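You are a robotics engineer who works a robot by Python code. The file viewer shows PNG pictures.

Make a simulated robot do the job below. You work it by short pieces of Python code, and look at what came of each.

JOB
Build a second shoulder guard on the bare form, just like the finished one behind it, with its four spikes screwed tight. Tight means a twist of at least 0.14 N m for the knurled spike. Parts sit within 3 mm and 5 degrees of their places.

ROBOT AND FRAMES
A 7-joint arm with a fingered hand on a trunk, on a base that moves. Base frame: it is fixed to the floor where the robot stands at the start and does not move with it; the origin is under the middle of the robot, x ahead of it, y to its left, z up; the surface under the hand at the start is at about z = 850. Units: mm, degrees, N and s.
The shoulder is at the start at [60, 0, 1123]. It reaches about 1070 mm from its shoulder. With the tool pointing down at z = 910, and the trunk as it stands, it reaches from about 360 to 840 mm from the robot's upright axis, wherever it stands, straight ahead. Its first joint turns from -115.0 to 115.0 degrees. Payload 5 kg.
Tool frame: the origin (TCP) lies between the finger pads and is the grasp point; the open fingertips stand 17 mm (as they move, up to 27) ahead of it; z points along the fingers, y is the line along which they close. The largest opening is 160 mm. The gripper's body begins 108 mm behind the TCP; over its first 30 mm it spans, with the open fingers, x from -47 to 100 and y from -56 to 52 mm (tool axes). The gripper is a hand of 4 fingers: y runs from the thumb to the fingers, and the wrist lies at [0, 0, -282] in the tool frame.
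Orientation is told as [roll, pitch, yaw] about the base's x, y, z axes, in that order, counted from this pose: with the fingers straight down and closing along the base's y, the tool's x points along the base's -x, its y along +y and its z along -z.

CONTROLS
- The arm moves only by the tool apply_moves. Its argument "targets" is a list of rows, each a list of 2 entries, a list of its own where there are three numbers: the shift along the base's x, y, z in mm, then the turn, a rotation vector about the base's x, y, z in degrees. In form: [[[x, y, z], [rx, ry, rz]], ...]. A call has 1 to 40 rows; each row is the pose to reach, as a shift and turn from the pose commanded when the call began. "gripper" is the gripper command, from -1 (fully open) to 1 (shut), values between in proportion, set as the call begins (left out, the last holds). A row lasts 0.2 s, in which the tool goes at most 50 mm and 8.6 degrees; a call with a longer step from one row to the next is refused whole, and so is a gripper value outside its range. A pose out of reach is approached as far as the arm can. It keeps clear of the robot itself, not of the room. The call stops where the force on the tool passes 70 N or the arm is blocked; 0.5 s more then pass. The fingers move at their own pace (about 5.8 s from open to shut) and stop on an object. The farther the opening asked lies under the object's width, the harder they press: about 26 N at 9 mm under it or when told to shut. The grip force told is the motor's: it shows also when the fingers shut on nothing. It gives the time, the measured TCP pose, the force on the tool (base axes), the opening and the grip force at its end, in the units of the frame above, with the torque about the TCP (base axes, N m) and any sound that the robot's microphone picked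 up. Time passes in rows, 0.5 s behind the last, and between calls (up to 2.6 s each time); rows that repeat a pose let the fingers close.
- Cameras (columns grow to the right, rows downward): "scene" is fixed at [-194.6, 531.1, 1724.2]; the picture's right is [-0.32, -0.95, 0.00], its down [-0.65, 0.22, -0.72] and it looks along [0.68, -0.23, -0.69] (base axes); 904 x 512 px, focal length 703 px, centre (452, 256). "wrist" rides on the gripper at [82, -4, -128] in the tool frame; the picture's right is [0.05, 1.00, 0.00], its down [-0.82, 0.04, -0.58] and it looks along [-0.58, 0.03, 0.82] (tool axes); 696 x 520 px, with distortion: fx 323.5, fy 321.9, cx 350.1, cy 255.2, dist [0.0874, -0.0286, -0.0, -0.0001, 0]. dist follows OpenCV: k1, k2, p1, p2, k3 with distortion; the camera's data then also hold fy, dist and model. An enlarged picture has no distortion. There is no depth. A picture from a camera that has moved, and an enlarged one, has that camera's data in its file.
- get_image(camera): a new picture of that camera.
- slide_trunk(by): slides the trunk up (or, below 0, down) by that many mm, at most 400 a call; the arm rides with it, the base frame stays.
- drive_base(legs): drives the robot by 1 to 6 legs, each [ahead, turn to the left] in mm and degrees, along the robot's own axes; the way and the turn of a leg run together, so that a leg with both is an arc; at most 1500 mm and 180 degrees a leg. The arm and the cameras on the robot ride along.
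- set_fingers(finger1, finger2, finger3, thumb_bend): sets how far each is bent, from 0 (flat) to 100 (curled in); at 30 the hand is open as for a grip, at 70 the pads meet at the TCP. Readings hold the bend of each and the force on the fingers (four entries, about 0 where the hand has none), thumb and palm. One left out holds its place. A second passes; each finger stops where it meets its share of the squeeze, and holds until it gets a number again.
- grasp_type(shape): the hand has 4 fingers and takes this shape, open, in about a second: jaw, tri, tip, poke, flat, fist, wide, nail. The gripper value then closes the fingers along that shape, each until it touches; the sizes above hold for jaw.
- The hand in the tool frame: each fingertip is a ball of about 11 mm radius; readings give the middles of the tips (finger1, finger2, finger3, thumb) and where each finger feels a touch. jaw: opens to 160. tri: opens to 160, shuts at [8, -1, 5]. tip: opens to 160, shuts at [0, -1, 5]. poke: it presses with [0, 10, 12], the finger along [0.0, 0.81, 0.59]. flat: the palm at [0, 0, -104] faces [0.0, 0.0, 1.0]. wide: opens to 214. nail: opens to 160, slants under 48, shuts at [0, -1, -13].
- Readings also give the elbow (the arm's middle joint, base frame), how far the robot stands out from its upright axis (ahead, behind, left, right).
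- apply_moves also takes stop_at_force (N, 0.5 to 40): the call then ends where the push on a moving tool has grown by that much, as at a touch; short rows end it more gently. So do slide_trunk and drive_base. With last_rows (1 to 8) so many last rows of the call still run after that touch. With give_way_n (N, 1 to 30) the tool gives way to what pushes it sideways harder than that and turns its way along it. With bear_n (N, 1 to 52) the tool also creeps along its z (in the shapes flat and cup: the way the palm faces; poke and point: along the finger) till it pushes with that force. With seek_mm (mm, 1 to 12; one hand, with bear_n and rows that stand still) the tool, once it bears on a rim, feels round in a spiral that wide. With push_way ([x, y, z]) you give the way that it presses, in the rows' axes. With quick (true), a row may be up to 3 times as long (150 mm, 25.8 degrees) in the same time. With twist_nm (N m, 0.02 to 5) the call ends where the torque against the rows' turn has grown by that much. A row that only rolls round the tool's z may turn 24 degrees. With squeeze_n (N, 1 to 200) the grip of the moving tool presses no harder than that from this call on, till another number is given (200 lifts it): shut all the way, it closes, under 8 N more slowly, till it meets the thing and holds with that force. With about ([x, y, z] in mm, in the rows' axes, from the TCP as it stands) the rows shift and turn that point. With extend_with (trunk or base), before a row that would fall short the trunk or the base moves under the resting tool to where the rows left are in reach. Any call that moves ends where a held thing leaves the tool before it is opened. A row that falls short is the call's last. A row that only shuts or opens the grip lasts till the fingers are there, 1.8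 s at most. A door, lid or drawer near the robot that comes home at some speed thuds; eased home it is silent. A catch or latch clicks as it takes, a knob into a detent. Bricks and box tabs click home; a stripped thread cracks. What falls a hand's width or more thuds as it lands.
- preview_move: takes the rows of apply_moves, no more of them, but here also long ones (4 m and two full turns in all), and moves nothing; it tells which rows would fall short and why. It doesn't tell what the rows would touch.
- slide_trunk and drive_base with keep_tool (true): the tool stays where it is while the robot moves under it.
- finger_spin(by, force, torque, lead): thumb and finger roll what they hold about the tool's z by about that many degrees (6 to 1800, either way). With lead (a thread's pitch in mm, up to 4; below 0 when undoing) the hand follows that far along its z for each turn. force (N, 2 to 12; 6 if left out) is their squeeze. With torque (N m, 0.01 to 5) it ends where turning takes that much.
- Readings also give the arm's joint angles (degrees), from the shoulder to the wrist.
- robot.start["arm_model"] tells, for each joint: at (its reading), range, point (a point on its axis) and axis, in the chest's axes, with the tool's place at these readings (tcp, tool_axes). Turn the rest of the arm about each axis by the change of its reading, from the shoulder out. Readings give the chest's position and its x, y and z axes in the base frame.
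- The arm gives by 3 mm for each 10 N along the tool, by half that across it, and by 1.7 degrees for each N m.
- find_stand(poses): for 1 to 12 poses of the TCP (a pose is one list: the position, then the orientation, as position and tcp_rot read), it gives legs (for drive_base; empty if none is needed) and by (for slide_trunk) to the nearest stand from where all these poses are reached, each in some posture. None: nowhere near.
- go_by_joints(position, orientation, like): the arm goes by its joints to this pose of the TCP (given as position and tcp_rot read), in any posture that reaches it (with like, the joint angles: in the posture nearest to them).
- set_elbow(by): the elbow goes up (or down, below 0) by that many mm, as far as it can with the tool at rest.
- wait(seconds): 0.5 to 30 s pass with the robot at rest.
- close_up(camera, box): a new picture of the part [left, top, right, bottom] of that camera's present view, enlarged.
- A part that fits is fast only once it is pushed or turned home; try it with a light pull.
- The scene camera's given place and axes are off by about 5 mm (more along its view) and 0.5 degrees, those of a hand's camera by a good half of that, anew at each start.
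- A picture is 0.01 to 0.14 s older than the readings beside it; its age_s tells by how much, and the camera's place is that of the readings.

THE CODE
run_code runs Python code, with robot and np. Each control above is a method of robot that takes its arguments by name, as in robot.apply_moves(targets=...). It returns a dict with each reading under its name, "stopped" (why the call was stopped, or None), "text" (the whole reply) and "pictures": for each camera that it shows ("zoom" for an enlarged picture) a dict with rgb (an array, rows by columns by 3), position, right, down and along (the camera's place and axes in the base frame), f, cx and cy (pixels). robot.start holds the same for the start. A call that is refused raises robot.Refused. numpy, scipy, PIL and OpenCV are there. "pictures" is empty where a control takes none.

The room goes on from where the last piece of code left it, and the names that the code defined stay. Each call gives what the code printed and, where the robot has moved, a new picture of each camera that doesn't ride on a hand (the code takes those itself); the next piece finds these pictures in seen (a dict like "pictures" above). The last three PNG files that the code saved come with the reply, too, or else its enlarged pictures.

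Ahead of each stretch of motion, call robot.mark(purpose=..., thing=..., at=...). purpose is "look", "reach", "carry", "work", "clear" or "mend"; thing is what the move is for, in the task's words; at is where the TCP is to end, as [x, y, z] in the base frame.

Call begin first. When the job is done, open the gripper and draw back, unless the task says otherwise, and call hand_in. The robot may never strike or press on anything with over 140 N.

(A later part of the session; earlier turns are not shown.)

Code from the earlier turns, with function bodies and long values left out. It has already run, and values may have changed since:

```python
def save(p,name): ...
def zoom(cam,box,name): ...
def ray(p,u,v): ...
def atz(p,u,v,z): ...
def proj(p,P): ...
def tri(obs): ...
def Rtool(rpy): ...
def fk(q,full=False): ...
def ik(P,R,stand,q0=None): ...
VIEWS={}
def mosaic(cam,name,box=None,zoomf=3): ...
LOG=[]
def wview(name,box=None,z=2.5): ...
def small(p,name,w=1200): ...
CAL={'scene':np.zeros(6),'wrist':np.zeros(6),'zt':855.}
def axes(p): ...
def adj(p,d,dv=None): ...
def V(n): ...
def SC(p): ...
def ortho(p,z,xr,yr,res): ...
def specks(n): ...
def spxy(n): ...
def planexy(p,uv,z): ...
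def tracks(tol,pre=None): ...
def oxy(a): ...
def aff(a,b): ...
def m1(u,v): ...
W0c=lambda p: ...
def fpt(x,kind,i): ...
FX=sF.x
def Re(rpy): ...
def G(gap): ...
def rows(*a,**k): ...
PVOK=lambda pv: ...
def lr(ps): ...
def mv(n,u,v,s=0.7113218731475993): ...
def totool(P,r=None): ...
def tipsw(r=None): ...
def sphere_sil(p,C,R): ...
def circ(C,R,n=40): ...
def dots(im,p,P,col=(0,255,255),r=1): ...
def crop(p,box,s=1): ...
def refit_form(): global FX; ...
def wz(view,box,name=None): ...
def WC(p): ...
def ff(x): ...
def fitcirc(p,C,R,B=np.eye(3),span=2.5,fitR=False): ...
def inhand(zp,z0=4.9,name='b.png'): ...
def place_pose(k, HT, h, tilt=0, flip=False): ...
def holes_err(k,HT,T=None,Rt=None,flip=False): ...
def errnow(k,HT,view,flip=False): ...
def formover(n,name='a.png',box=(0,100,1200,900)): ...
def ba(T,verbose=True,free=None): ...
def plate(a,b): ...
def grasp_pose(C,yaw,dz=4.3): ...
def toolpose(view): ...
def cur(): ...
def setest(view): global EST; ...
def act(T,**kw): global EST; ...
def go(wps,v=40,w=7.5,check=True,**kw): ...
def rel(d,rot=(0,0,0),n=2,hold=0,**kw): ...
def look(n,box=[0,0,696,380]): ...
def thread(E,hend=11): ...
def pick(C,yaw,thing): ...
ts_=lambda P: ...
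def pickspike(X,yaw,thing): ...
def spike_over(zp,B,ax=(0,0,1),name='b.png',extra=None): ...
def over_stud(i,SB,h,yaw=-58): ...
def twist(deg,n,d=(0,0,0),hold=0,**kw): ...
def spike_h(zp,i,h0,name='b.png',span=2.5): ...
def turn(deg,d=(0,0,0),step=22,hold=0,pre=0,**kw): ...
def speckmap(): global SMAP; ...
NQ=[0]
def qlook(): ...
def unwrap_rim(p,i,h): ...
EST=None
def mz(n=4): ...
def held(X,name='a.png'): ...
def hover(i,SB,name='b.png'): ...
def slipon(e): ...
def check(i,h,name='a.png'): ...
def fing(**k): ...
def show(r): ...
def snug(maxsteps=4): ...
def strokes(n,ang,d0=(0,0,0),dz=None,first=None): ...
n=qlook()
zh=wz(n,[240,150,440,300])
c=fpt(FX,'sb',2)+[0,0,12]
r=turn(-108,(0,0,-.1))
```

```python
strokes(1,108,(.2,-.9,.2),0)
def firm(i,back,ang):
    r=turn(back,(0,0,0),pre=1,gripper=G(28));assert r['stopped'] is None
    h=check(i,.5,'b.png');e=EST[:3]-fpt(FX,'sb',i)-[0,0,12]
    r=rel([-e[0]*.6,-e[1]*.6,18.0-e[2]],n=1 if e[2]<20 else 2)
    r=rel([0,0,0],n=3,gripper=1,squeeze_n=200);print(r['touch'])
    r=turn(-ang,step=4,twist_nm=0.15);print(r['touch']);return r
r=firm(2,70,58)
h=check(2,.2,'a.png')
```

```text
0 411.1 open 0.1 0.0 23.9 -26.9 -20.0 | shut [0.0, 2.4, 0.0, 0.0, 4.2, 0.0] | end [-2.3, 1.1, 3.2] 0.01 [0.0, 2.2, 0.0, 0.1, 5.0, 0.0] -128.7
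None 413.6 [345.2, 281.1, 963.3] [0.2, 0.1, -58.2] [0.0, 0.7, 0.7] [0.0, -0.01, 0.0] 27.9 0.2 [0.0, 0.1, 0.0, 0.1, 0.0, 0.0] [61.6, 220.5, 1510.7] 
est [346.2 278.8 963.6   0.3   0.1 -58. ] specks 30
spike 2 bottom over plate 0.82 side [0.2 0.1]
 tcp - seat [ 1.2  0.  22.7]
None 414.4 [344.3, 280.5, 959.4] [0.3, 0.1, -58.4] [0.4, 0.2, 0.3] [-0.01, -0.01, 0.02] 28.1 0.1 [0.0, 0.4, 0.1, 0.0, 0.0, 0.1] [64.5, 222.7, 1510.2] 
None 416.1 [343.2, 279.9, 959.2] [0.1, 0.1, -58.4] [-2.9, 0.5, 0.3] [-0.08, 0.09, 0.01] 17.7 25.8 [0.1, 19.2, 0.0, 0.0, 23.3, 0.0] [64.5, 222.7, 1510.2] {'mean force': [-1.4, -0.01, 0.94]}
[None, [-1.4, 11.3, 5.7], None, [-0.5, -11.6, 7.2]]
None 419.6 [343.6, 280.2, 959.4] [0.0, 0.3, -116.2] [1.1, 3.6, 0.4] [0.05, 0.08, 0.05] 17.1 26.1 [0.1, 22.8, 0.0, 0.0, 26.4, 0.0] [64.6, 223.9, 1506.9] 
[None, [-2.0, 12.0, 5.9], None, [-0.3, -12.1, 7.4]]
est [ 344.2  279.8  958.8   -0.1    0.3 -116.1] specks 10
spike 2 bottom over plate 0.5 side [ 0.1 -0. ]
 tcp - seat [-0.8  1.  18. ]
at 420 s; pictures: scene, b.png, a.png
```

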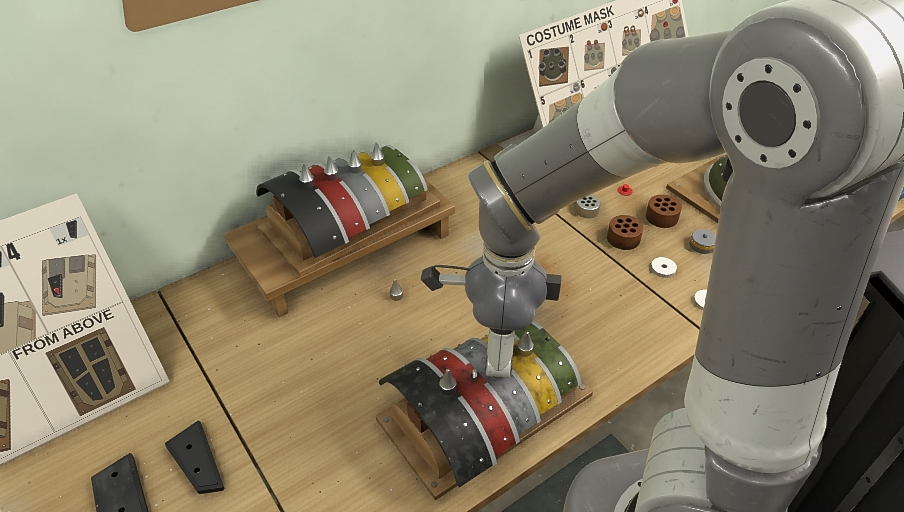

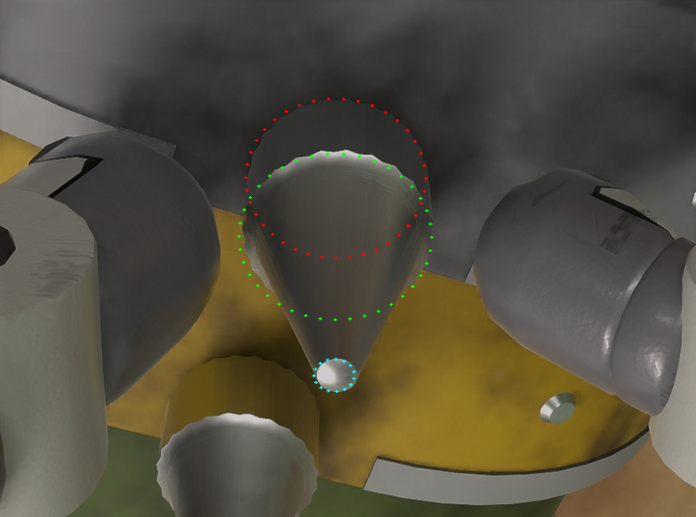

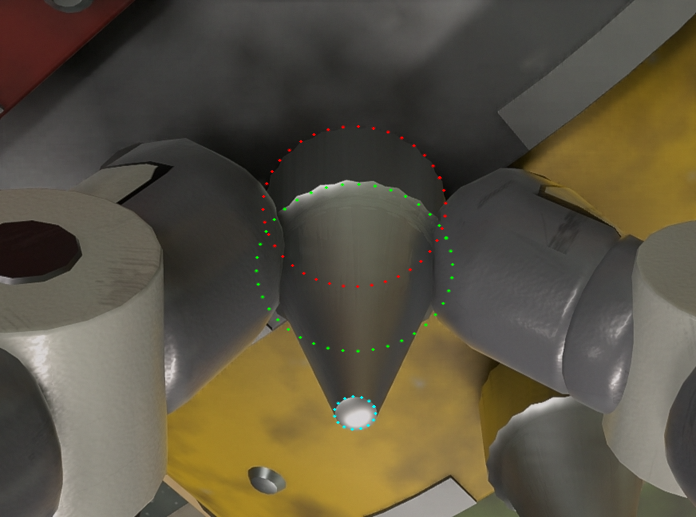

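```python
r=firm(2,60,64)
h=check(2,.2,'a.png')
```

```text
None 422.1 [342.7, 279.6, 959.5] [0.4, 0.3, -56.1] [-0.1, 0.7, -0.2] [0.0, 0.0, 0.01] 27.9 0.1 [0.0, 0.0, 0.1, 0.0, 0.0, 0.0] [64.9, 222.4, 1510.3] 
est [344.  278.9 958.7   0.3   0.3 -56.1] specks 26
spike 2 bottom over plate 0.63 side [0.2 0.2]
 tcp - seat [-1.   0.2 17.9]
None 422.8 [345.4, 279.9, 958.1] [0.3, 0.3, -56.3] [-0.3, -0.4, -0.6] [0.01, -0.03, -0.01] 29.1 0.1 [0.0, 0.0, 0.0, 0.0, 0.0, 0.0] [66.4, 224.6, 1505.5] 
None 424.7 [345.4, 279.9, 957.8] [0.3, 0.3, -56.3] [0.6, 0.6, 0.0] [-0.02, 0.02, -0.02] 17.7 26.0 [0.0, 22.8, 0.1, 0.1, 22.3, 0.0] [65.8, 224.9, 1510.7] {'mean force': [0.28, 0.2, -0.05]}
[None, [0.2, 8.9, 5.1], None, [-0.5, -10.1, 5.5]]
None 428.5 [345.5, 279.7, 957.8] [0.2, 0.2, -120.3] [0.1, 0.8, 0.4] [0.01, 0.03, 0.04] 17.5 25.8 [0.0, 23.0, 0.1, 0.0, 23.0, 0.0] [65.8, 224.9, 1510.7] 
[None, [0.5, 9.7, 5.9], None, [-0.4, -11.5, 6.1]]
est [ 344.8  278.5  958.4    0.     0.2 -120.3] specks 8
spike 2 bottom over plate 0.2 side [ 0.1 -0.1]
 tcp - seat [-0.2 -0.3 17.5]
at 429 s; pictures: scene, b.png, a.png
```

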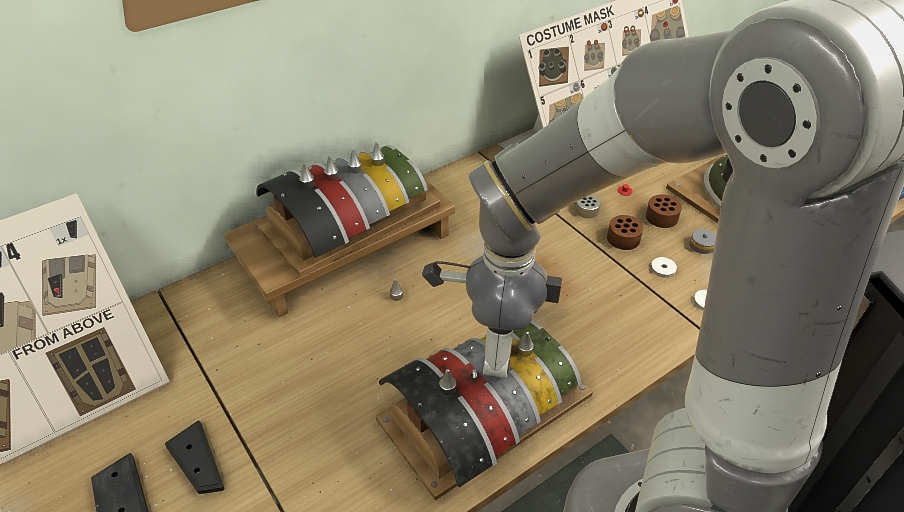

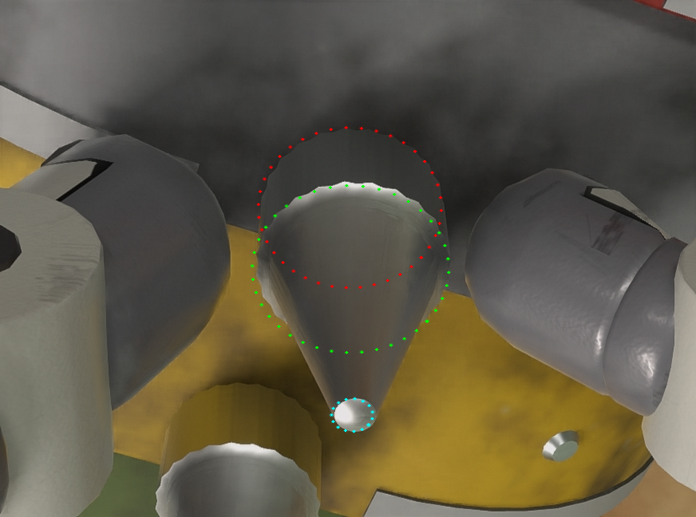

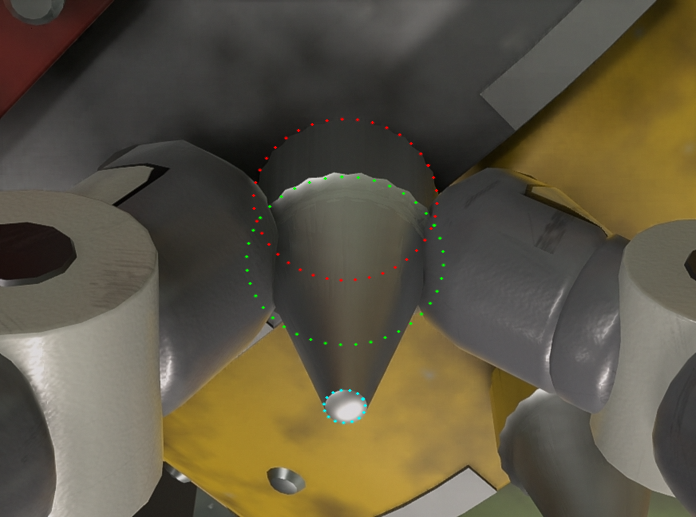

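```python
def firm(i,back,ang):
    r=turn(back,(0,0,0),pre=1,gripper=G(28));assert r['stopped'] is None
    h=check(i,.5,'b.png');e=EST[:3]-fpt(FX,'sb',i)-[0,0,12]
    if np.linalg.norm(e[:2])>.9 or abs(e[2]-17.8)>.7: r=rel([-e[0]*.6,-e[1]*.6,18.0-e[2]],n=1 if e[2]<20 else 2)
    r=rel([0,0,0],n=2,gripper=1,squeeze_n=200);print(r['touch'])
    r=turn(-ang,step=4,twist_nm=0.15);print(r['touch']);return r
r=firm(2,68,66)
h=check(2,.2,'a.png')
```

```text
None 431.0 [345.0, 280.1, 958.2] [0.0, 0.2, -52.2] [0.0, -0.1, 0.9] [0.01, -0.05, 0.01] 27.3 0.1 [0.1, 0.8, 0.0, 0.1, 0.1, 0.0] [65.8, 224.9, 1510.7] 
est [345.3 278.6 958.7   0.2   0.1 -52.2] specks 26
spike 2 bottom over plate 0.47 side [0.2 0.2]
 tcp - seat [ 0.3 -0.1 17.8]
None 432.5 [344.2, 279.8, 957.9] [-0.1, 0.2, -52.5] [-1.7, -0.5, -0.4] [-0.05, -0.01, -0.03] 18.0 26.0 [0.0, 22.6, 0.1, 0.1, 23.4, 0.1] [67.0, 222.0, 1509.7] {'mean force': [-0.17, 0.14, 0.78]}
[None, [-0.6, 11.7, 5.7], None, [-0.8, -11.0, 5.0]]
stopped in row 18: the torque grew by the amount asked; the commanded pose  437.5 [345.2, 280.4, 962.8] [0.2, 0.2, -115.4] [-0.3, -0.1, 6.1] [-0.01, -0.02, 0.08] 16.6 15.7 [0.1, 20.5, 0.0, 0.0, 19.9, 0.0] [60.1, 220.8, 1507.0] 
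[None, [-0.3, 8.4, 8.0], None, [0.4, -10.4, 7.2]]
est [ 345.   278.4  962.1    0.1    0.3 -115.4] specks 8
spike 2 bottom over plate 0.15 side [ 0.1 -0. ]
 tcp - seat [-0.  -0.3 21.3]
at 437 s; pictures: scene, b.png, a.png
```

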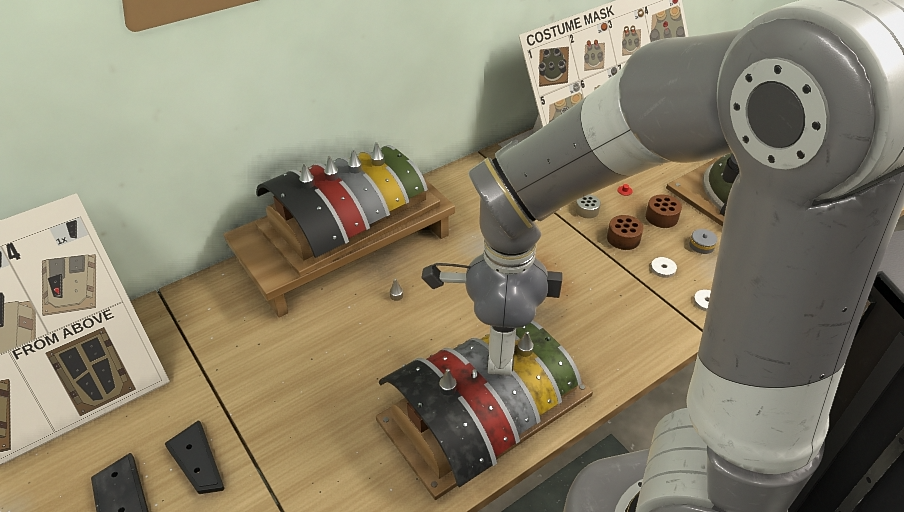

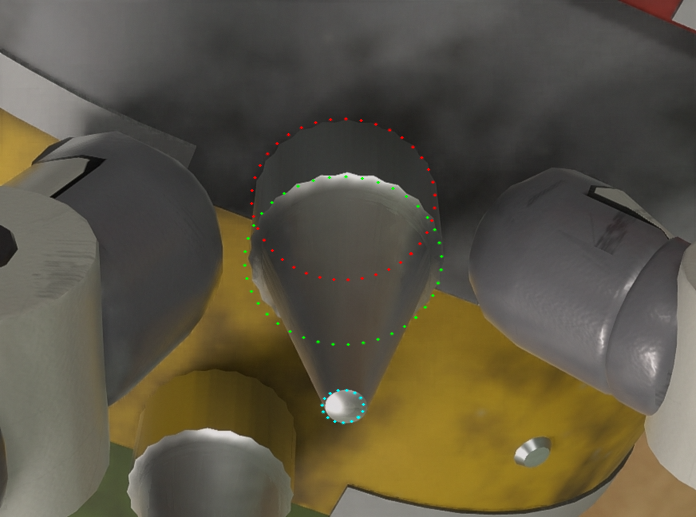

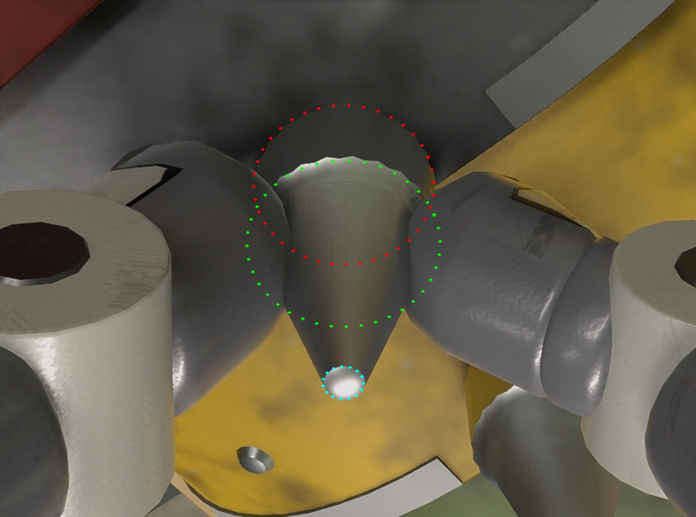

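```python
def final(i,back=25):
    r=turn(back,(0,0,0),pre=1,gripper=G(28));assert r['stopped'] is None
    h=check(i,.5,'b.png');e=EST[:3]-fpt(FX,'sb',i)-[0,0,12];n0='Q%d'%NQ[0]
    if np.linalg.norm(e[:2])>.7 or abs(e[2]-17.6)>.6: r=rel([-e[0]*.6,-e[1]*.6,17.5-e[2]],n=1 if e[2]<20 else 2)
    r=rel([0,0,0],n=2,gripper=1,squeeze_n=200);print(r['touch'])
    m=snug();h3=check(i,.3,'a.png')
    save(np.vstack([unwrap_rim(V(n0),i,h),unwrap_rim(V('Q%d'%NQ[0]),i,h3)]),'c.png');return m
m=final(2)
```

```text
None 440.3 [344.3, 280.1, 959.9] [0.1, 0.1, -90.3] [0.5, 0.6, -0.6] [0.01, 0.0, 0.0] 27.6 0.1 [0.0, 0.0, 0.0, 0.0, 0.0, 0.0] [63.1, 224.5, 1507.5] 
est [344.7 278.1 960.2   0.1   0.2 -90.3] specks 19
spike 2 bottom over plate 0.78 side [0.2 0. ]
 tcp - seat [-0.3 -0.6 19.4]
None 440.8 [345.1, 281.5, 958.6] [0.1, 0.2, -90.5] [-0.1, -0.7, 2.1] [-0.02, -0.03, -0.03] 27.7 0.2 [0.0, 2.4, 0.0, 0.0, 0.3, 0.1] [63.5, 224.4, 1508.2] 
None 442.3 [344.6, 281.3, 958.0] [0.0, 0.2, -90.4] [0.7, 2.1, 1.3] [0.0, 0.1, -0.01] 19.1 26.0 [0.0, 22.0, 0.0, 0.0, 23.4, 0.0] [63.8, 226.8, 1505.8] {'mean force': [0.43, 0.1, 3.65]}
[None, [-0.9, 10.8, 5.7], None, [-0.8, -13.2, 6.6]]
None 443.4 [344.7, 281.7, 958.1] [0.0, 0.2, -100.4] [2.7, 2.5, 0.4] [-0.02, 0.04, 0.01] 19.2 26.3 [0.0, 21.7, 0.1, 0.0, 20.7, 0.1] [63.8, 226.8, 1505.8] 
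None 444.5 [344.8, 280.9, 958.5] [0.1, 0.2, -110.4] [-1.1, 0.6, 3.9] [0.04, 0.07, 0.12] 19.2 26.3 [0.1, 21.4, 0.0, 0.0, 23.0, 0.0] [63.8, 226.8, 1505.8] 
None 445.3 [343.7, 279.9, 959.3] [0.0, 0.2, -116.2] [-0.2, -0.3, 6.0] [0.02, 0.05, 0.18] 19.6 26.4 [0.0, 22.4, 0.1, 0.0, 23.3, 0.0] [63.6, 223.6, 1506.7] 
Mz [0.2, 0.19] mean 0.195 [-0.08, 0.09, 5.68] [0.1, 22.3, 0.1, 0.0, 22.9, 0.0] 446.3
held torque 0.19 [None, [-0.9, 9.9, 6.0], None, [1.5, -9.7, 5.5]] [0.0, 0.2, -116.2]
est [ 344.9  279.6  959.3   -0.1    0.2 -116.2] specks 9
spike 2 bottom over plate 0.13 side [ 0.1 -0. ]
 tcp - seat [-0.1  0.9 18.5]
at 446 s; pictures: scene, b.png, a.png, c.png
```

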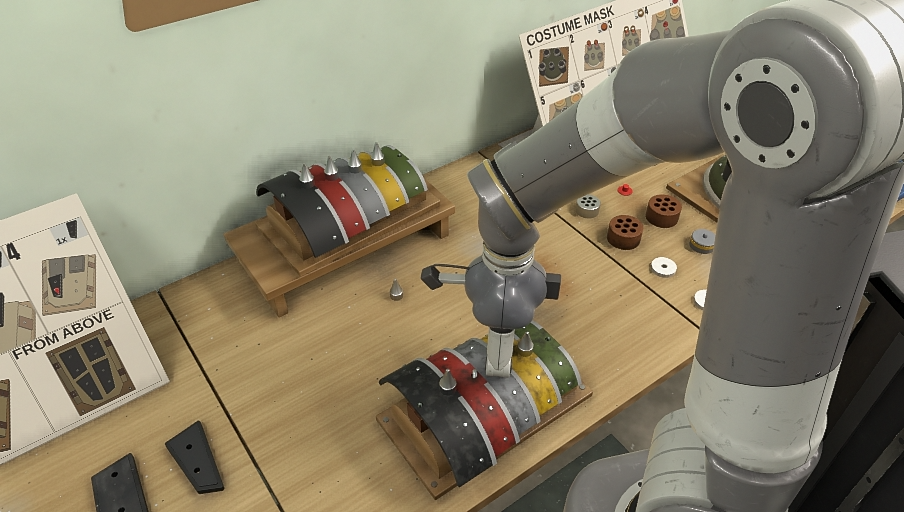

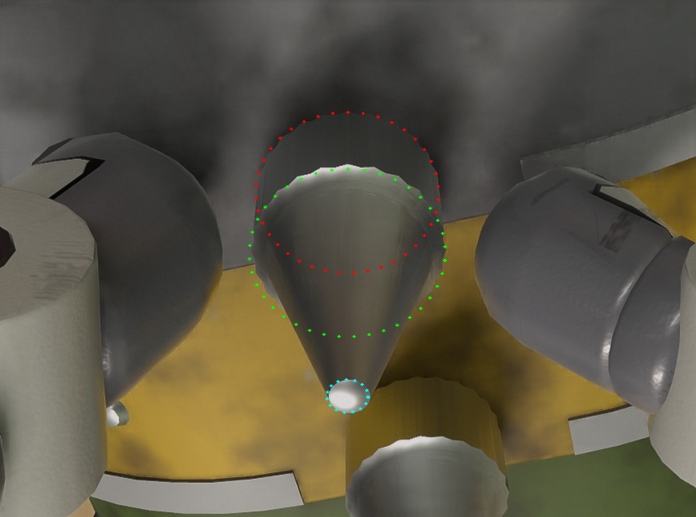

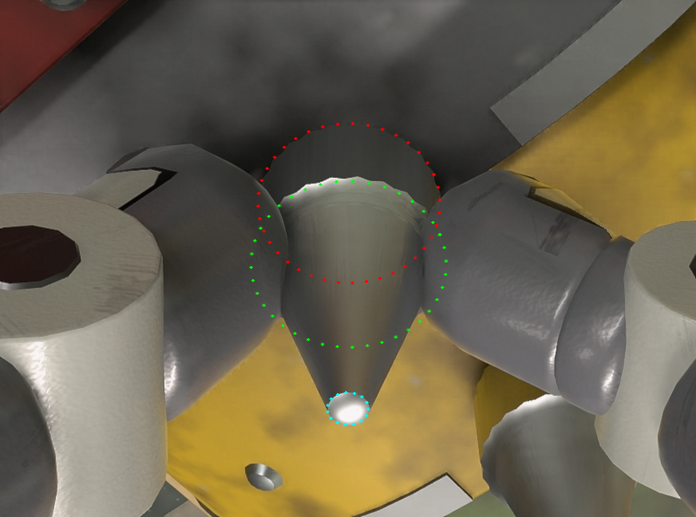

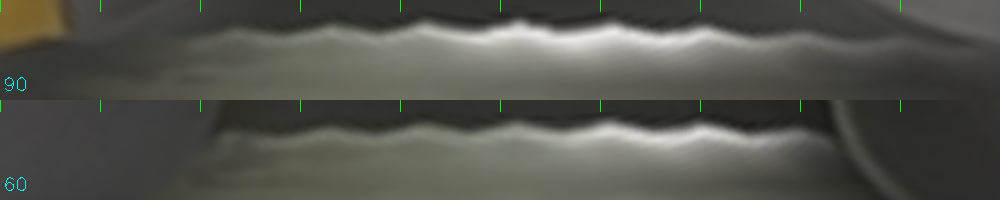

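```python
robot.mark(purpose='clear',thing='third spike',at=[362,284,1030])
r=rel([0,0,.5],n=1,hold=1,gripper=G(28))
h=check(2,.2,'a.png')
names=['Q%d'%k for k in range(NQ[0]-9,NQ[0]+1)]
print([(n,VIEWS[n]['read']['time'],VIEWS[n]['read']['tcp_rot'][2]) for n in names])
save(np.vstack([unwrap_rim(V(n),2,.4) for n in names]),'c.png')
n1=[n for n in VIEWS if n[0]=='Q' and 303<VIEWS[n]['read']['time']<306][-1];n4=[n for n in VIEWS if n[0]=='Q' and 213<VIEWS[n]['read']['time']<215][-1]
save(np.vstack([unwrap_rim(V(n1),1,0),unwrap_rim(V(names[-3]),1,.4),unwrap_rim(V(names[-5]),1,.4),unwrap_rim(V(n4),4,.9),unwrap_rim(V(names[-1]),4,.5),unwrap_rim(V(names[0]),4,.5)]),'b.png')
```

```text
None 447.9 [344.6, 279.4, 957.6] [-0.1, 0.2, -116.7] [-0.5, -0.3, 0.3] [0.01, -0.02, -0.02] 27.5 0.1 [0.1, 0.4, 0.0, 0.0, 0.1, 0.1] [67.2, 224.5, 1510.4] 
est [ 344.7  278.6  958.3   -0.1    0.2 -116.7] specks 9
spike 2 bottom over plate -0.14 side [ 0.1 -0. ]
 tcp - seat [-0.3 -0.2 17.5]
[('Q33', 405.8, -128.4), ('Q34', 413.6, -58.2), ('Q35', 419.6, -116.2), ('Q36', 422.1, -56.1), ('Q37', 428.5, -120.3), ('Q38', 431.0, -52.2), ('Q39', 437.5, -115.4), ('Q40', 440.3, -90.3), ('Q41', 446.3, -116.2), ('Q42', 447.9, -116.7)]
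at 448 s; pictures: scene, a.png, c.png, b.png
```

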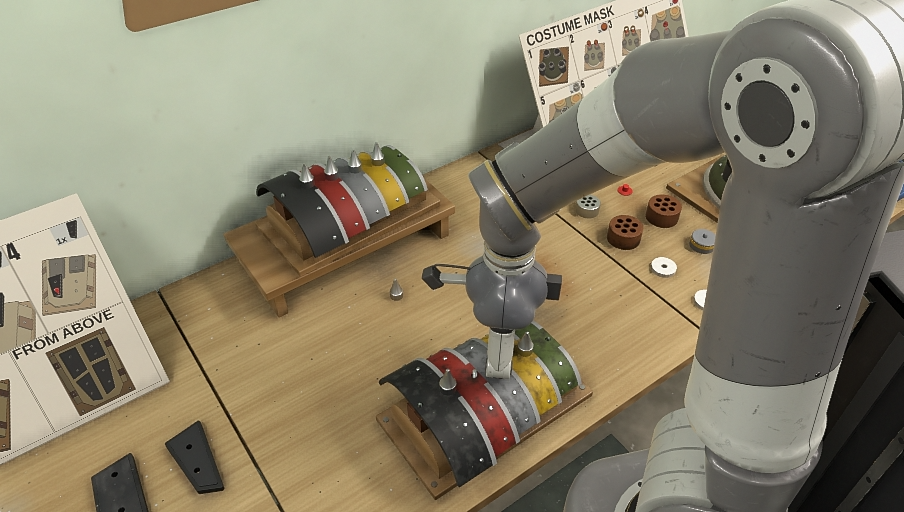

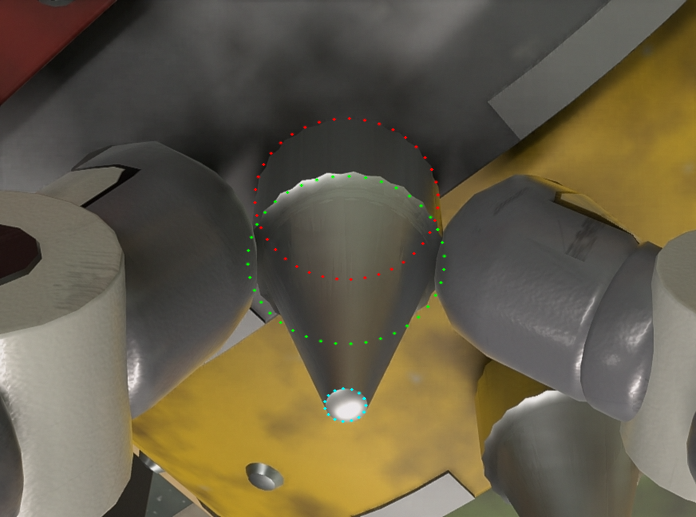

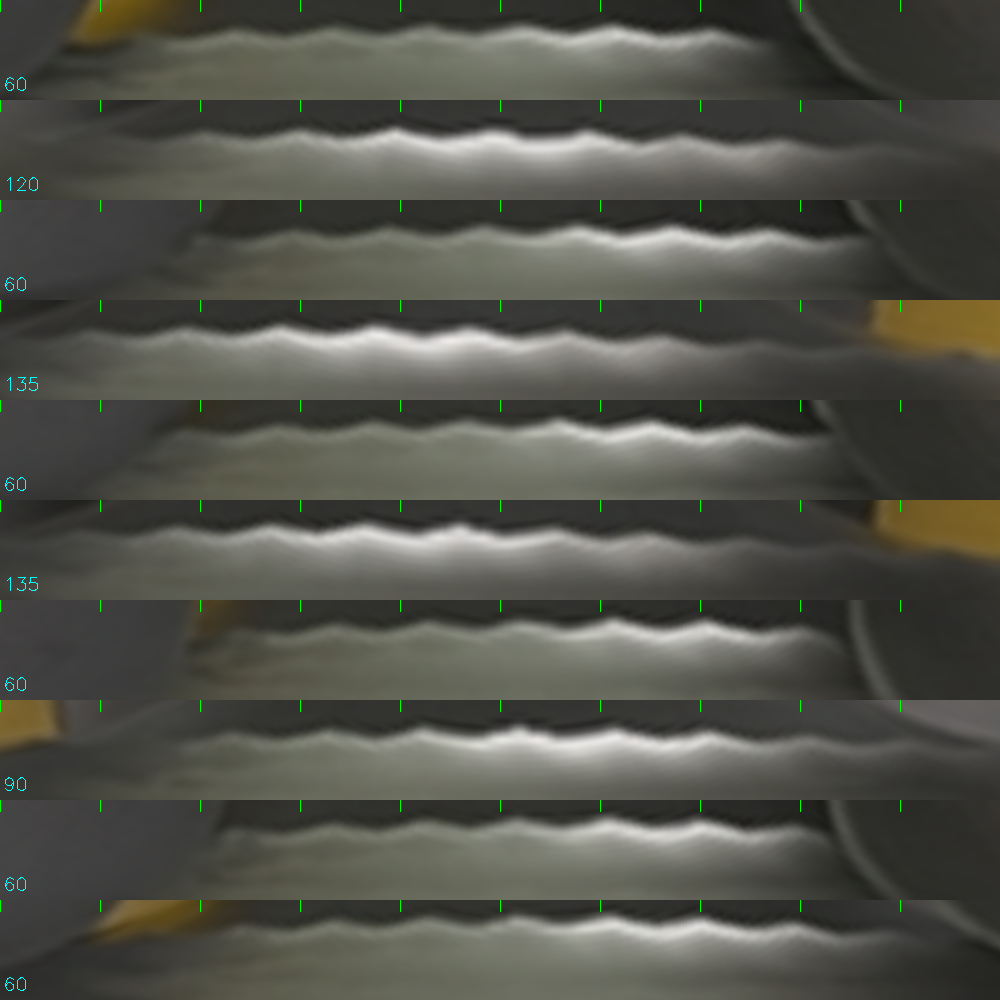

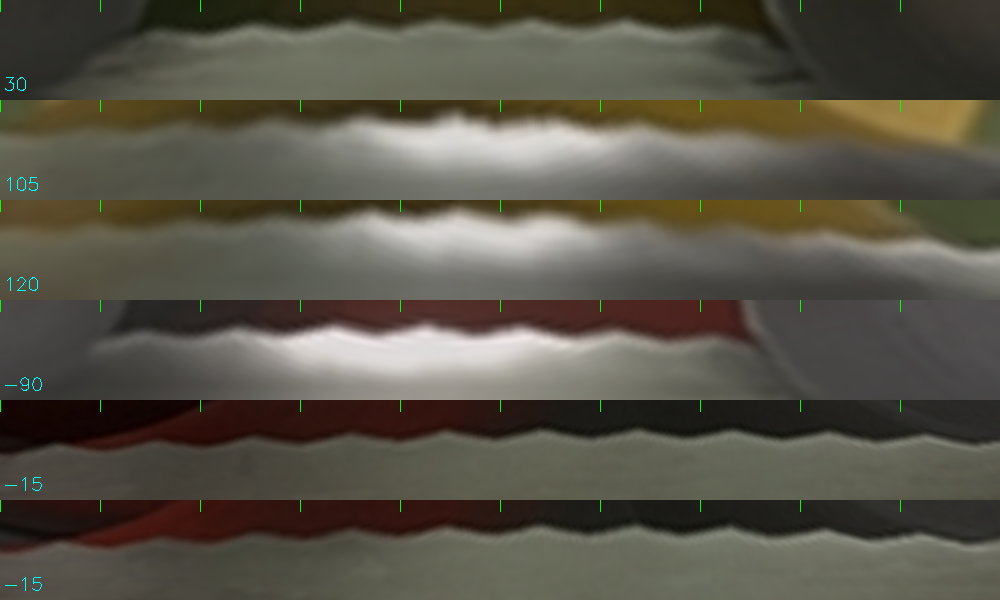

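```python
Bp=np.array([591.6,362.9,CAL['zt']+40])
r=go([[345,278.6,1012,-116.7],[362,284,1032,-105]])
robot.mark(purpose='reach',thing='fourth spike',at=[float(Bp[0]),float(Bp[1]),868])
r=go([[420,305,1035,-45],[500,332,1020,15],[570,356,985,35],[Bp[0],Bp[1],950,37],[Bp[0],Bp[1],925,37]],gripper=G(36));print(r['joint angles'])
n=qlook();zh=wz(n,[280,130,420,235]);p=WC(zh);Bp2=fitcirc(p,Bp,2)[0];print(Bp2);spike_over(zh,Bp2-[0,0,40]);save(robot.get_image(camera='wrist')['pictures']['wrist'],'m.png')
```

```text
None 449.4 [362.7, 285.2, 1032.4] [0.1, 0.0, -105.3] [0.1, 0.1, -0.1] [-0.03, 0.02, 0.0] 28.5 0.1 [0.1, 0.0, 0.0, 0.1, 0.0, 0.0] [32.0, 190.4, 1511.5] 
None 454.7 [593.1, 363.1, 924.6] [0.3, 0.1, 36.6] [-0.9, -0.5, -0.2] [0.02, 0.01, 0.0] 36.5 0.1 [0.0, 0.0, 0.0, 0.0, 0.1, 0.1] [257.0, 329.3, 1410.2] 
[54.1, 37.4, -20.9, 92.4, -0.9, 62.5, -140.2]
est [594.3 362.5 925.1   0.3   0.2  36.6] specks 16
[591.6 362.9 891.2]
at 455 s; pictures: scene, b.png, m.png
```

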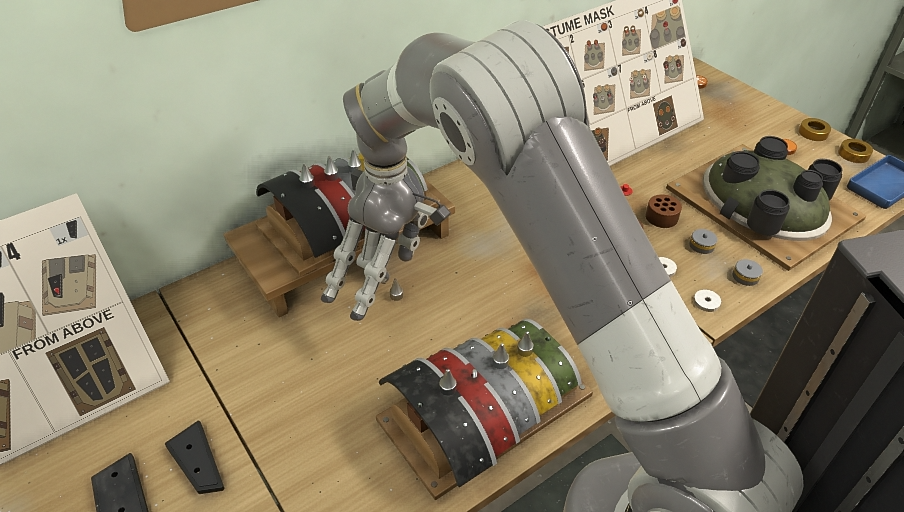

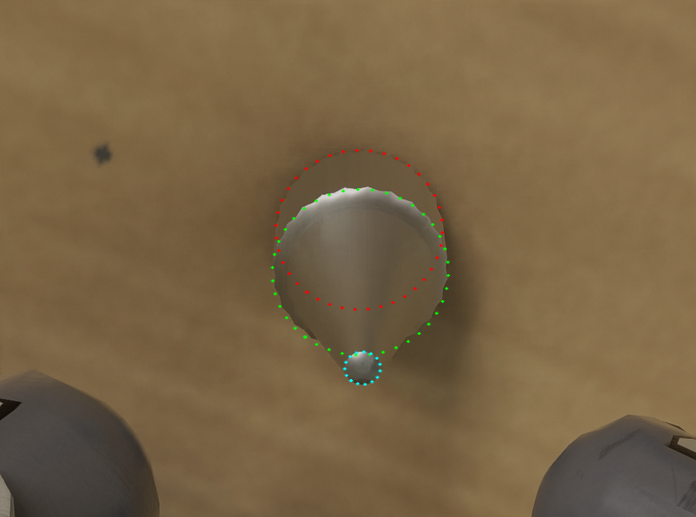

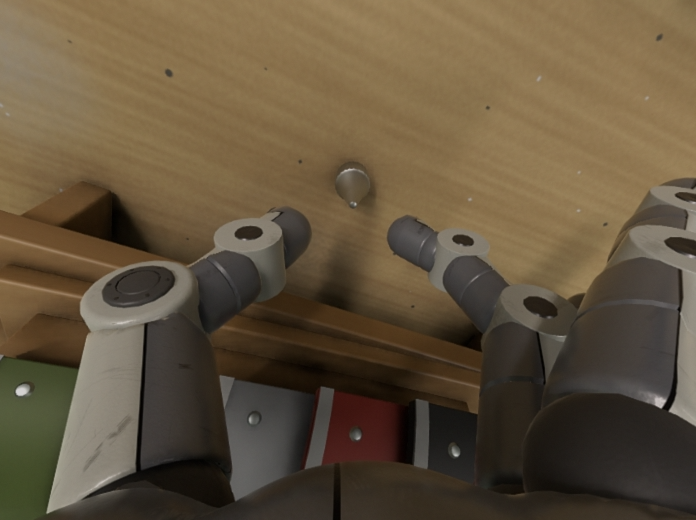

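```python
r=pickspike(Bp2,37,'fourth spike');SB=held(Bp2)
assert np.abs(SB-[0,0,17]).max()<2.2 and r['finger_force']>8
pp=over_stud(3,SB,5,-50)
robot.mark(purpose='carry',thing='fourth spike',at=[float(pp[0]),float(pp[1]),float(pp[2]-11)])
r=go([[EST[0]-1,EST[1],895,37],[530,352,985,28],[410,333,1033,-25],[pp[0]+5,pp[1]+1,1028,-49],[pp[0],pp[1],1008,-50],pp],v=30)
e=hover(3,SB)
```

```text
None 456.1 [588.7, 365.9, 872.3] [-0.1, 0.0, 37.1] [-0.3, -0.1, -0.2] [0.01, -0.04, 0.01] 36.5 0.1 [0.1, 0.0, 0.0, 0.1, 0.0, 0.1] [275.3, 343.9, 1387.9] 
stopped in row 7: the force on the tool changed by as much as was asked; th 458.0 [589.1, 364.5, 868.8] [-0.1, -0.1, 37.1] [-0.6, 0.0, -0.3] [-0.03, -0.01, 0.01] 37.1 0.1 [0.0, 0.1, 0.0, 0.0, 0.5, 0.1] [277.1, 344.1, 1385.5] 
[0.0, 0.1, 0.0, 0.0, 0.5, 0.1]
None 460.1 [587.9, 364.9, 868.7] [-0.1, -0.1, 37.1] [-0.9, 0.6, -0.2] [0.03, 0.01, -0.01] 18.0 10.2 [0.0, 8.5, 0.0, 0.0, 8.3, 0.1] [278.8, 342.8, 1384.7] 
[0.0, 8.5, 0.0, 0.0, 8.3, 0.1] [[28.8, 106.1, -0.2], [0.2, 16.5, 6.3], [-30.3, 105.1, 0.3], [-0.4, -21.5, 3.2]]
est [589.8 365.1 868.5  -0.1  -0.   37.1] specks 10
spike base in tool [-0.3 -1.1 17.3]
None 464.4 [332.0, 322.3, 979.6] [-0.1, -0.1, -49.7] [0.9, -0.5, -0.2] [0.02, 0.0, -0.01] 18.1 10.5 [0.0, 8.3, 0.1, 0.0, 8.2, 0.0] [48.8, 211.5, 1513.0] 
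est [333.2 320.6 980.1  -0.1  -0.1 -49.8] specks 33
base - stud top [ 0.2 -1.2  4.7]
at 464 s; pictures: scene, a.png, b.png
```

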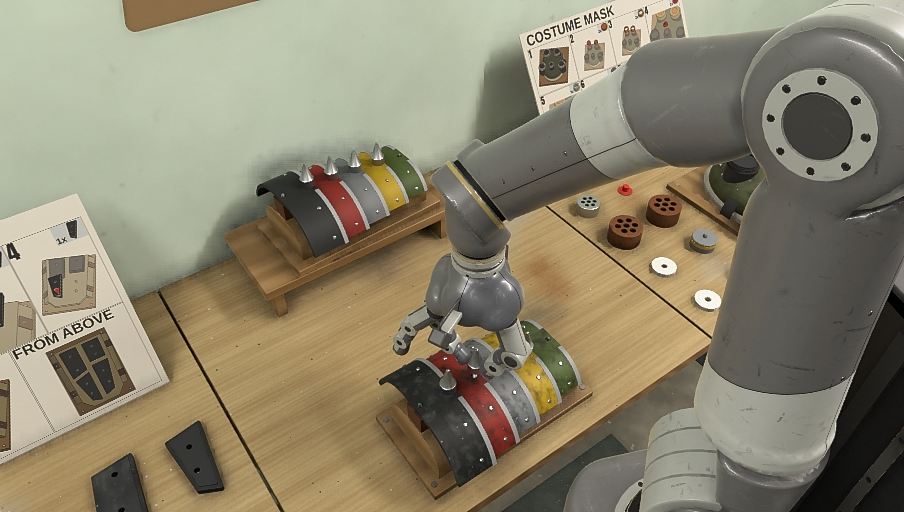

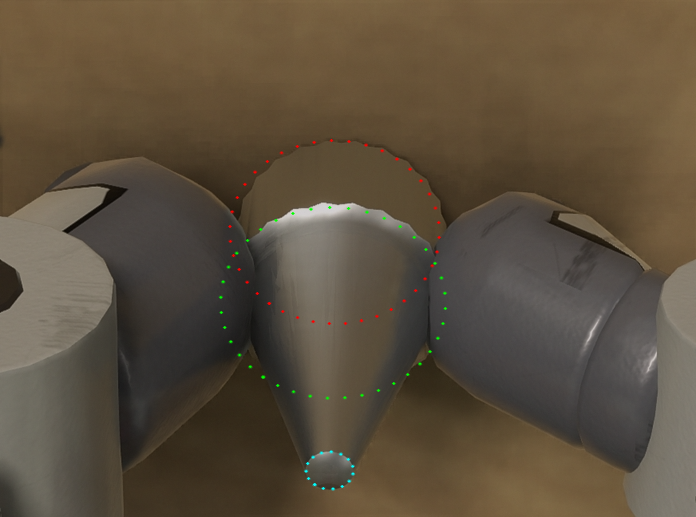

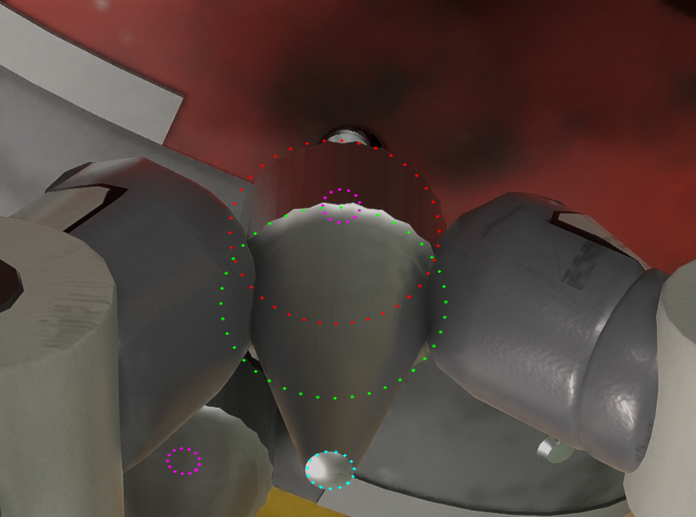

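```python
r=slipon(e)
robot.mark(purpose='work',thing='fourth spike',at=[332.4,320.9,965])
off=Rtool([0,0,-50])@SB-Rtool([0,0,-118])@SB
r=turn(-68,(off[0],off[1],0),step=8.4,bear_n=3,squeeze_n=9)
h=check(3,4.6)
small(VIEWS['Q%d'%NQ[0]],'m.png',1000)
```

```text
None 466.5 [332.1, 322.9, 969.6] [-0.1, 0.0, -49.7] [-0.4, -1.1, -0.6] [0.0, 0.02, 0.0] 18.0 10.3 [0.1, 8.0, 0.0, 0.0, 8.3, 0.0] [57.6, 222.0, 1510.5] 
None 468.9 [331.2, 322.4, 967.8] [0.0, -0.1, -118.2] [-0.5, 0.4, 3.1] [-0.01, -0.01, 0.04] 17.6 8.9 [0.0, 8.7, 0.1, 0.0, 8.5, 0.0] [56.8, 224.6, 1509.0] 
est [ 332.7  321.2  968.3   -0.2   -0.2 -117.9] specks 10
spike 3 bottom over plate 4.23 side [ 0. -0.]
 tcp - seat [ 0.2  0.3 21.4]
at 469 s; pictures: scene, a.png, m.png
```

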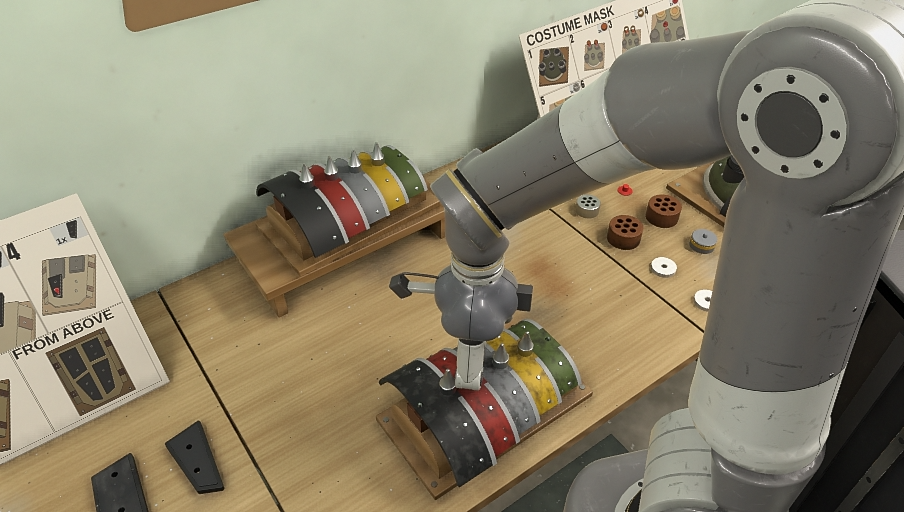

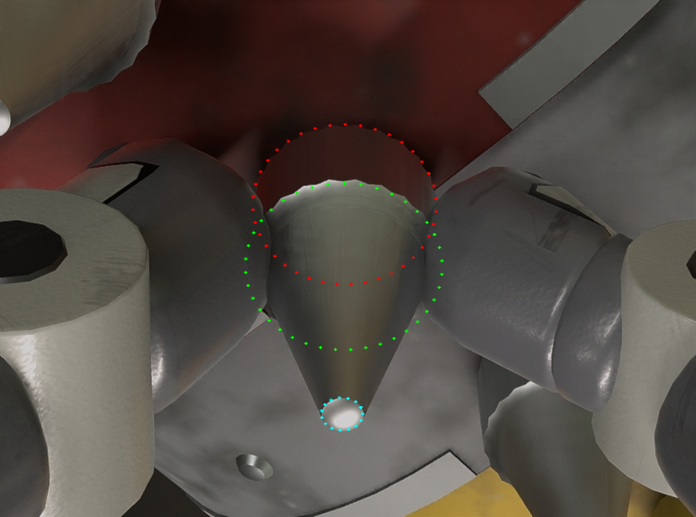

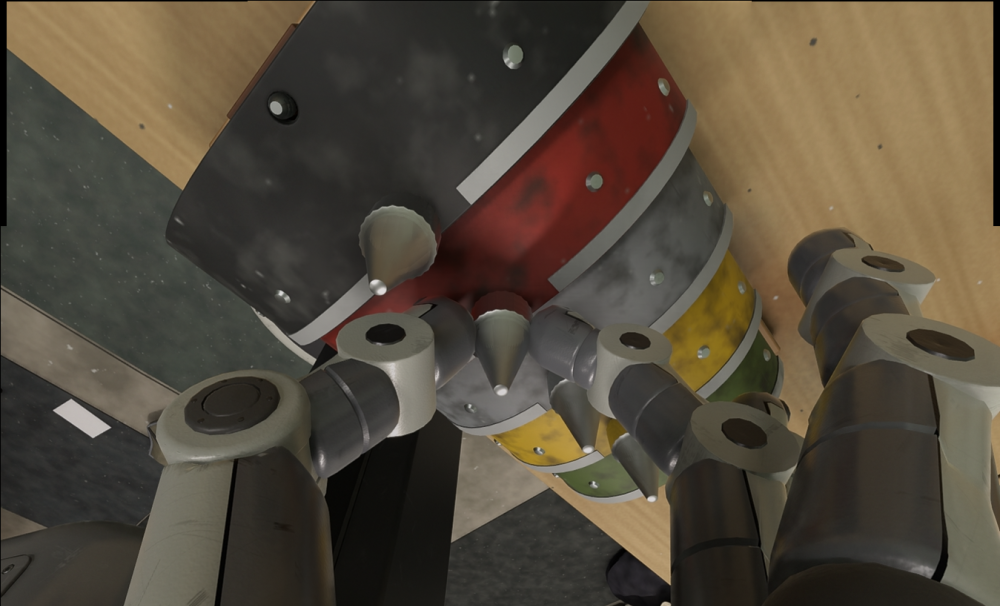

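```python
r=fing(finger1=0,finger3=0,finger2=63,thumb_bend=63.5)
d=[0,-.2,2.0]
r=act([[d,[0,0,8]]]+[[d,[0,0,a]] for a in(28,48,68,86,95.5)])
r=fing(finger2=72,thumb_bend=72);print(r['touch'])
r=turn(-100,(0,0,-.1));print(r['touch']);assert r['stopped'] is None and np.linalg.norm(r['force'])<7
strokes(5,100,dz=-.05)
h=check(3,2.6,'a.png')
```

```text
None 470.2 [332.3, 321.5, 967.2] [-0.1, -0.1, -118.1] [-0.2, -0.7, 0.7] [0.0, -0.02, -0.01] 128.2 0.1 [0.0, 0.1, 0.0, 0.0, 0.1, 0.1] [60.0, 226.3, 1510.2] {'mean force': [0.17, -0.27, 0.86]}
None 471.9 [330.7, 322.7, 969.4] [0.2, 0.0, -22.3] [0.0, 0.5, 0.4] [0.0, -0.02, -0.01] 141.9 0.1 [0.1, 0.0, 0.0, 0.0, 0.0, 0.0] [55.4, 220.2, 1509.3] 
None 473.2 [331.5, 321.1, 969.4] [0.2, -0.2, -22.6] [0.4, -1.7, 0.2] [-0.04, 0.0, 0.04] 137.3 2.8 [0.0, 1.9, 0.0, 0.1, 4.1, 0.0] [55.4, 220.2, 1509.3] {'mean force': [-0.36, -1.08, 0.35]}
[None, [-0.1, 10.9, 6.6], None, [-0.5, -10.1, 7.4]]
None 474.8 [331.4, 321.6, 969.2] [0.1, -0.2, -122.7] [-3.0, 0.0, 2.3] [0.0, 0.03, 0.04] 136.8 3.5 [0.1, 2.1, 0.0, 0.1, 4.9, 0.0] [53.9, 221.5, 1509.5] 
[None, [-0.1, 10.4, 6.7], None, [0.2, -10.1, 5.2]]
0 480.7 open 0.1 0.1 24.5 -26.3 -22.2 | shut [0.0, 2.1, 0.0, 0.0, 4.6, 0.0] | end [-3.4, -0.3, 0.2] 0.04 [0.0, 2.1, 0.0, 0.0, 4.2, 0.1] -122.7
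1 486.6 open 0.1 0.1 23.7 -26.7 -22.0 | shut [0.1, 2.4, 0.0, 0.1, 4.5, 0.0] | end [-3.5, -0.4, 1.9] 0.04 [0.1, 2.3, 0.0, 0.1, 5.5, 0.0] -122.7
2 492.4 open 0.1 0.1 23.9 -26.8 -22.1 | shut [0.0, 3.1, 0.0, 0.1, 5.1, 0.0] | end [-2.3, 0.9, 0.7] 0.05 [0.0, 2.9, 0.0, 0.0, 5.6, 0.0] -122.9
3 497.9 open 0.1 0.1 23.3 -27.4 -22.3 | shut [0.1, 2.7, 0.0, 0.1, 4.8, 0.0] | end [-2.6, 1.2, 1.5] 0.01 [0.0, 2.6, 0.0, 0.1, 5.1, 0.0] -122.4
4 503.4 open 0.1 0.1 24.8 -27.5 -22.2 | shut [0.1, 3.5, 0.0, 0.0, 6.5, 0.0] | end [-2.8, 0.9, -0.3] 0.04 [0.0, 3.2, 0.0, 0.0, 6.2, 0.0] -122.3
est [ 331.   320.6  968.6   -0.3   -0.3 -122.3] specks 13
spike 3 bottom over plate 2.77 side [ 0.1 -0. ]
 tcp - seat [-1.4 -0.3 21.7]
at 503 s; pictures: scene, a.png
```

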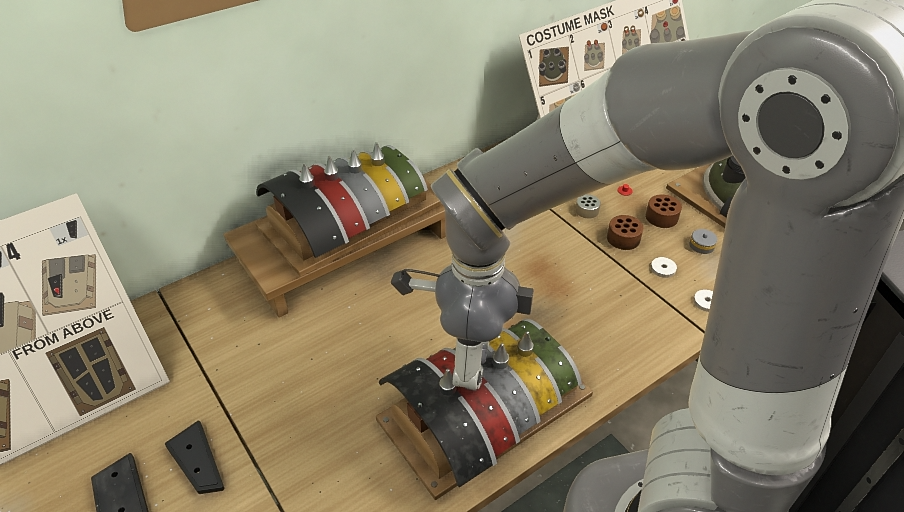

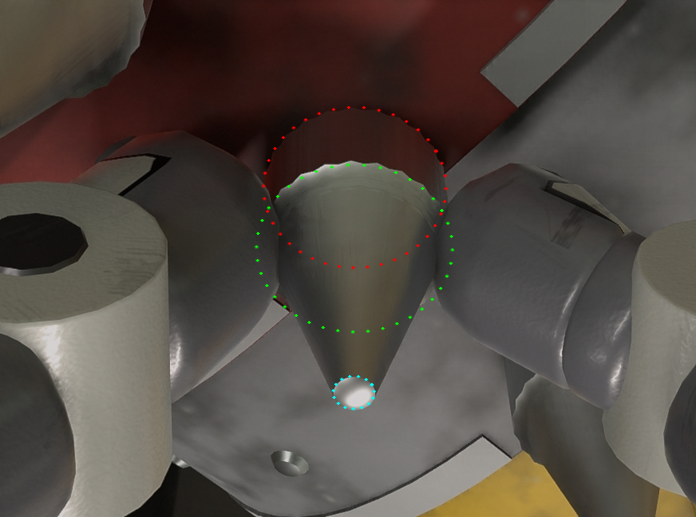

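```python
strokes(9,100,(.2,0,.7),0)
h=check(3,.4,'a.png')
```

```text
0 509.4 open 0.1 0.0 24.1 -27.6 -22.0 | shut [0.0, 3.2, 0.0, 0.0, 5.4, 0.0] | end [-4.2, -0.2, 0.8] 0.04 [0.1, 2.3, 0.0, 0.0, 5.7, 0.0] -122.8
1 515.0 open 0.1 0.1 24.3 -28.2 -22.3 | shut [0.0, 2.5, 0.0, 0.0, 5.1, 0.0] | end [-3.7, 0.2, 1.7] 0.02 [0.0, 2.6, 0.0, 0.0, 5.4, 0.0] -122.7
2 520.2 open 0.1 0.1 22.8 -29.0 -22.3 | shut [0.1, 2.7, 0.1, 0.0, 4.3, 0.0] | end [-3.9, 0.6, 1.3] -0.01 [0.1, 2.3, 0.0, 0.0, 5.0, 0.1] -122.6
3 525.4 open 0.1 0.1 23.2 -27.2 -22.2 | shut [0.1, 3.1, 0.0, 0.0, 5.5, 0.0] | end [-2.2, -1.2, 2.9] 0.01 [0.1, 3.8, 0.0, 0.0, 6.2, 0.1] -122.4
4 530.8 open 0.1 0.1 24.1 -27.1 -22.2 | shut [0.0, 2.2, 0.0, 0.0, 4.3, 0.0] | end [-2.2, 0.0, 3.8] 0.01 [0.0, 3.3, 0.0, 0.0, 5.5, 0.0] -122.7
5 536.5 open 0.0 0.1 24.0 -27.6 -22.3 | shut [0.0, 3.0, 0.1, 0.0, 5.8, 0.0] | end [-2.5, -0.9, 1.0] 0.01 [0.0, 3.4, 0.0, 0.1, 5.3, 0.0] -122.8
6 541.7 open 0.1 0.1 23.3 -27.0 -22.0 | shut [0.0, 2.9, 0.0, 0.0, 4.1, 0.0] | end [-2.5, -2.6, 3.1] 0.03 [0.0, 3.2, 0.0, 0.1, 4.7, 0.0] -122.6
7 547.0 open 0.1 0.1 23.7 -27.7 -22.2 | shut [0.0, 2.6, 0.1, 0.0, 3.8, 0.0] | end [0.0, -0.5, 0.3] -0.02 [0.0, 2.9, 0.0, 0.1, 3.2, 0.0] -122.5
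8 552.2 open 0.1 0.1 24.5 -26.4 -22.2 | shut [0.0, 3.2, 0.0, 0.0, 5.5, 0.0] | end [-3.0, -1.5, 2.8] -0.01 [0.1, 2.9, 0.0, 0.0, 5.6, 0.0] -122.9
est [ 331.2  320.6  970.2    0.    -0.1 -122.9] specks 12
spike 3 bottom over plate 0.58 side [ 0.1 -0. ]
 tcp - seat [-1.3 -0.3 23.3]
at 552 s; pictures: scene, a.png
```

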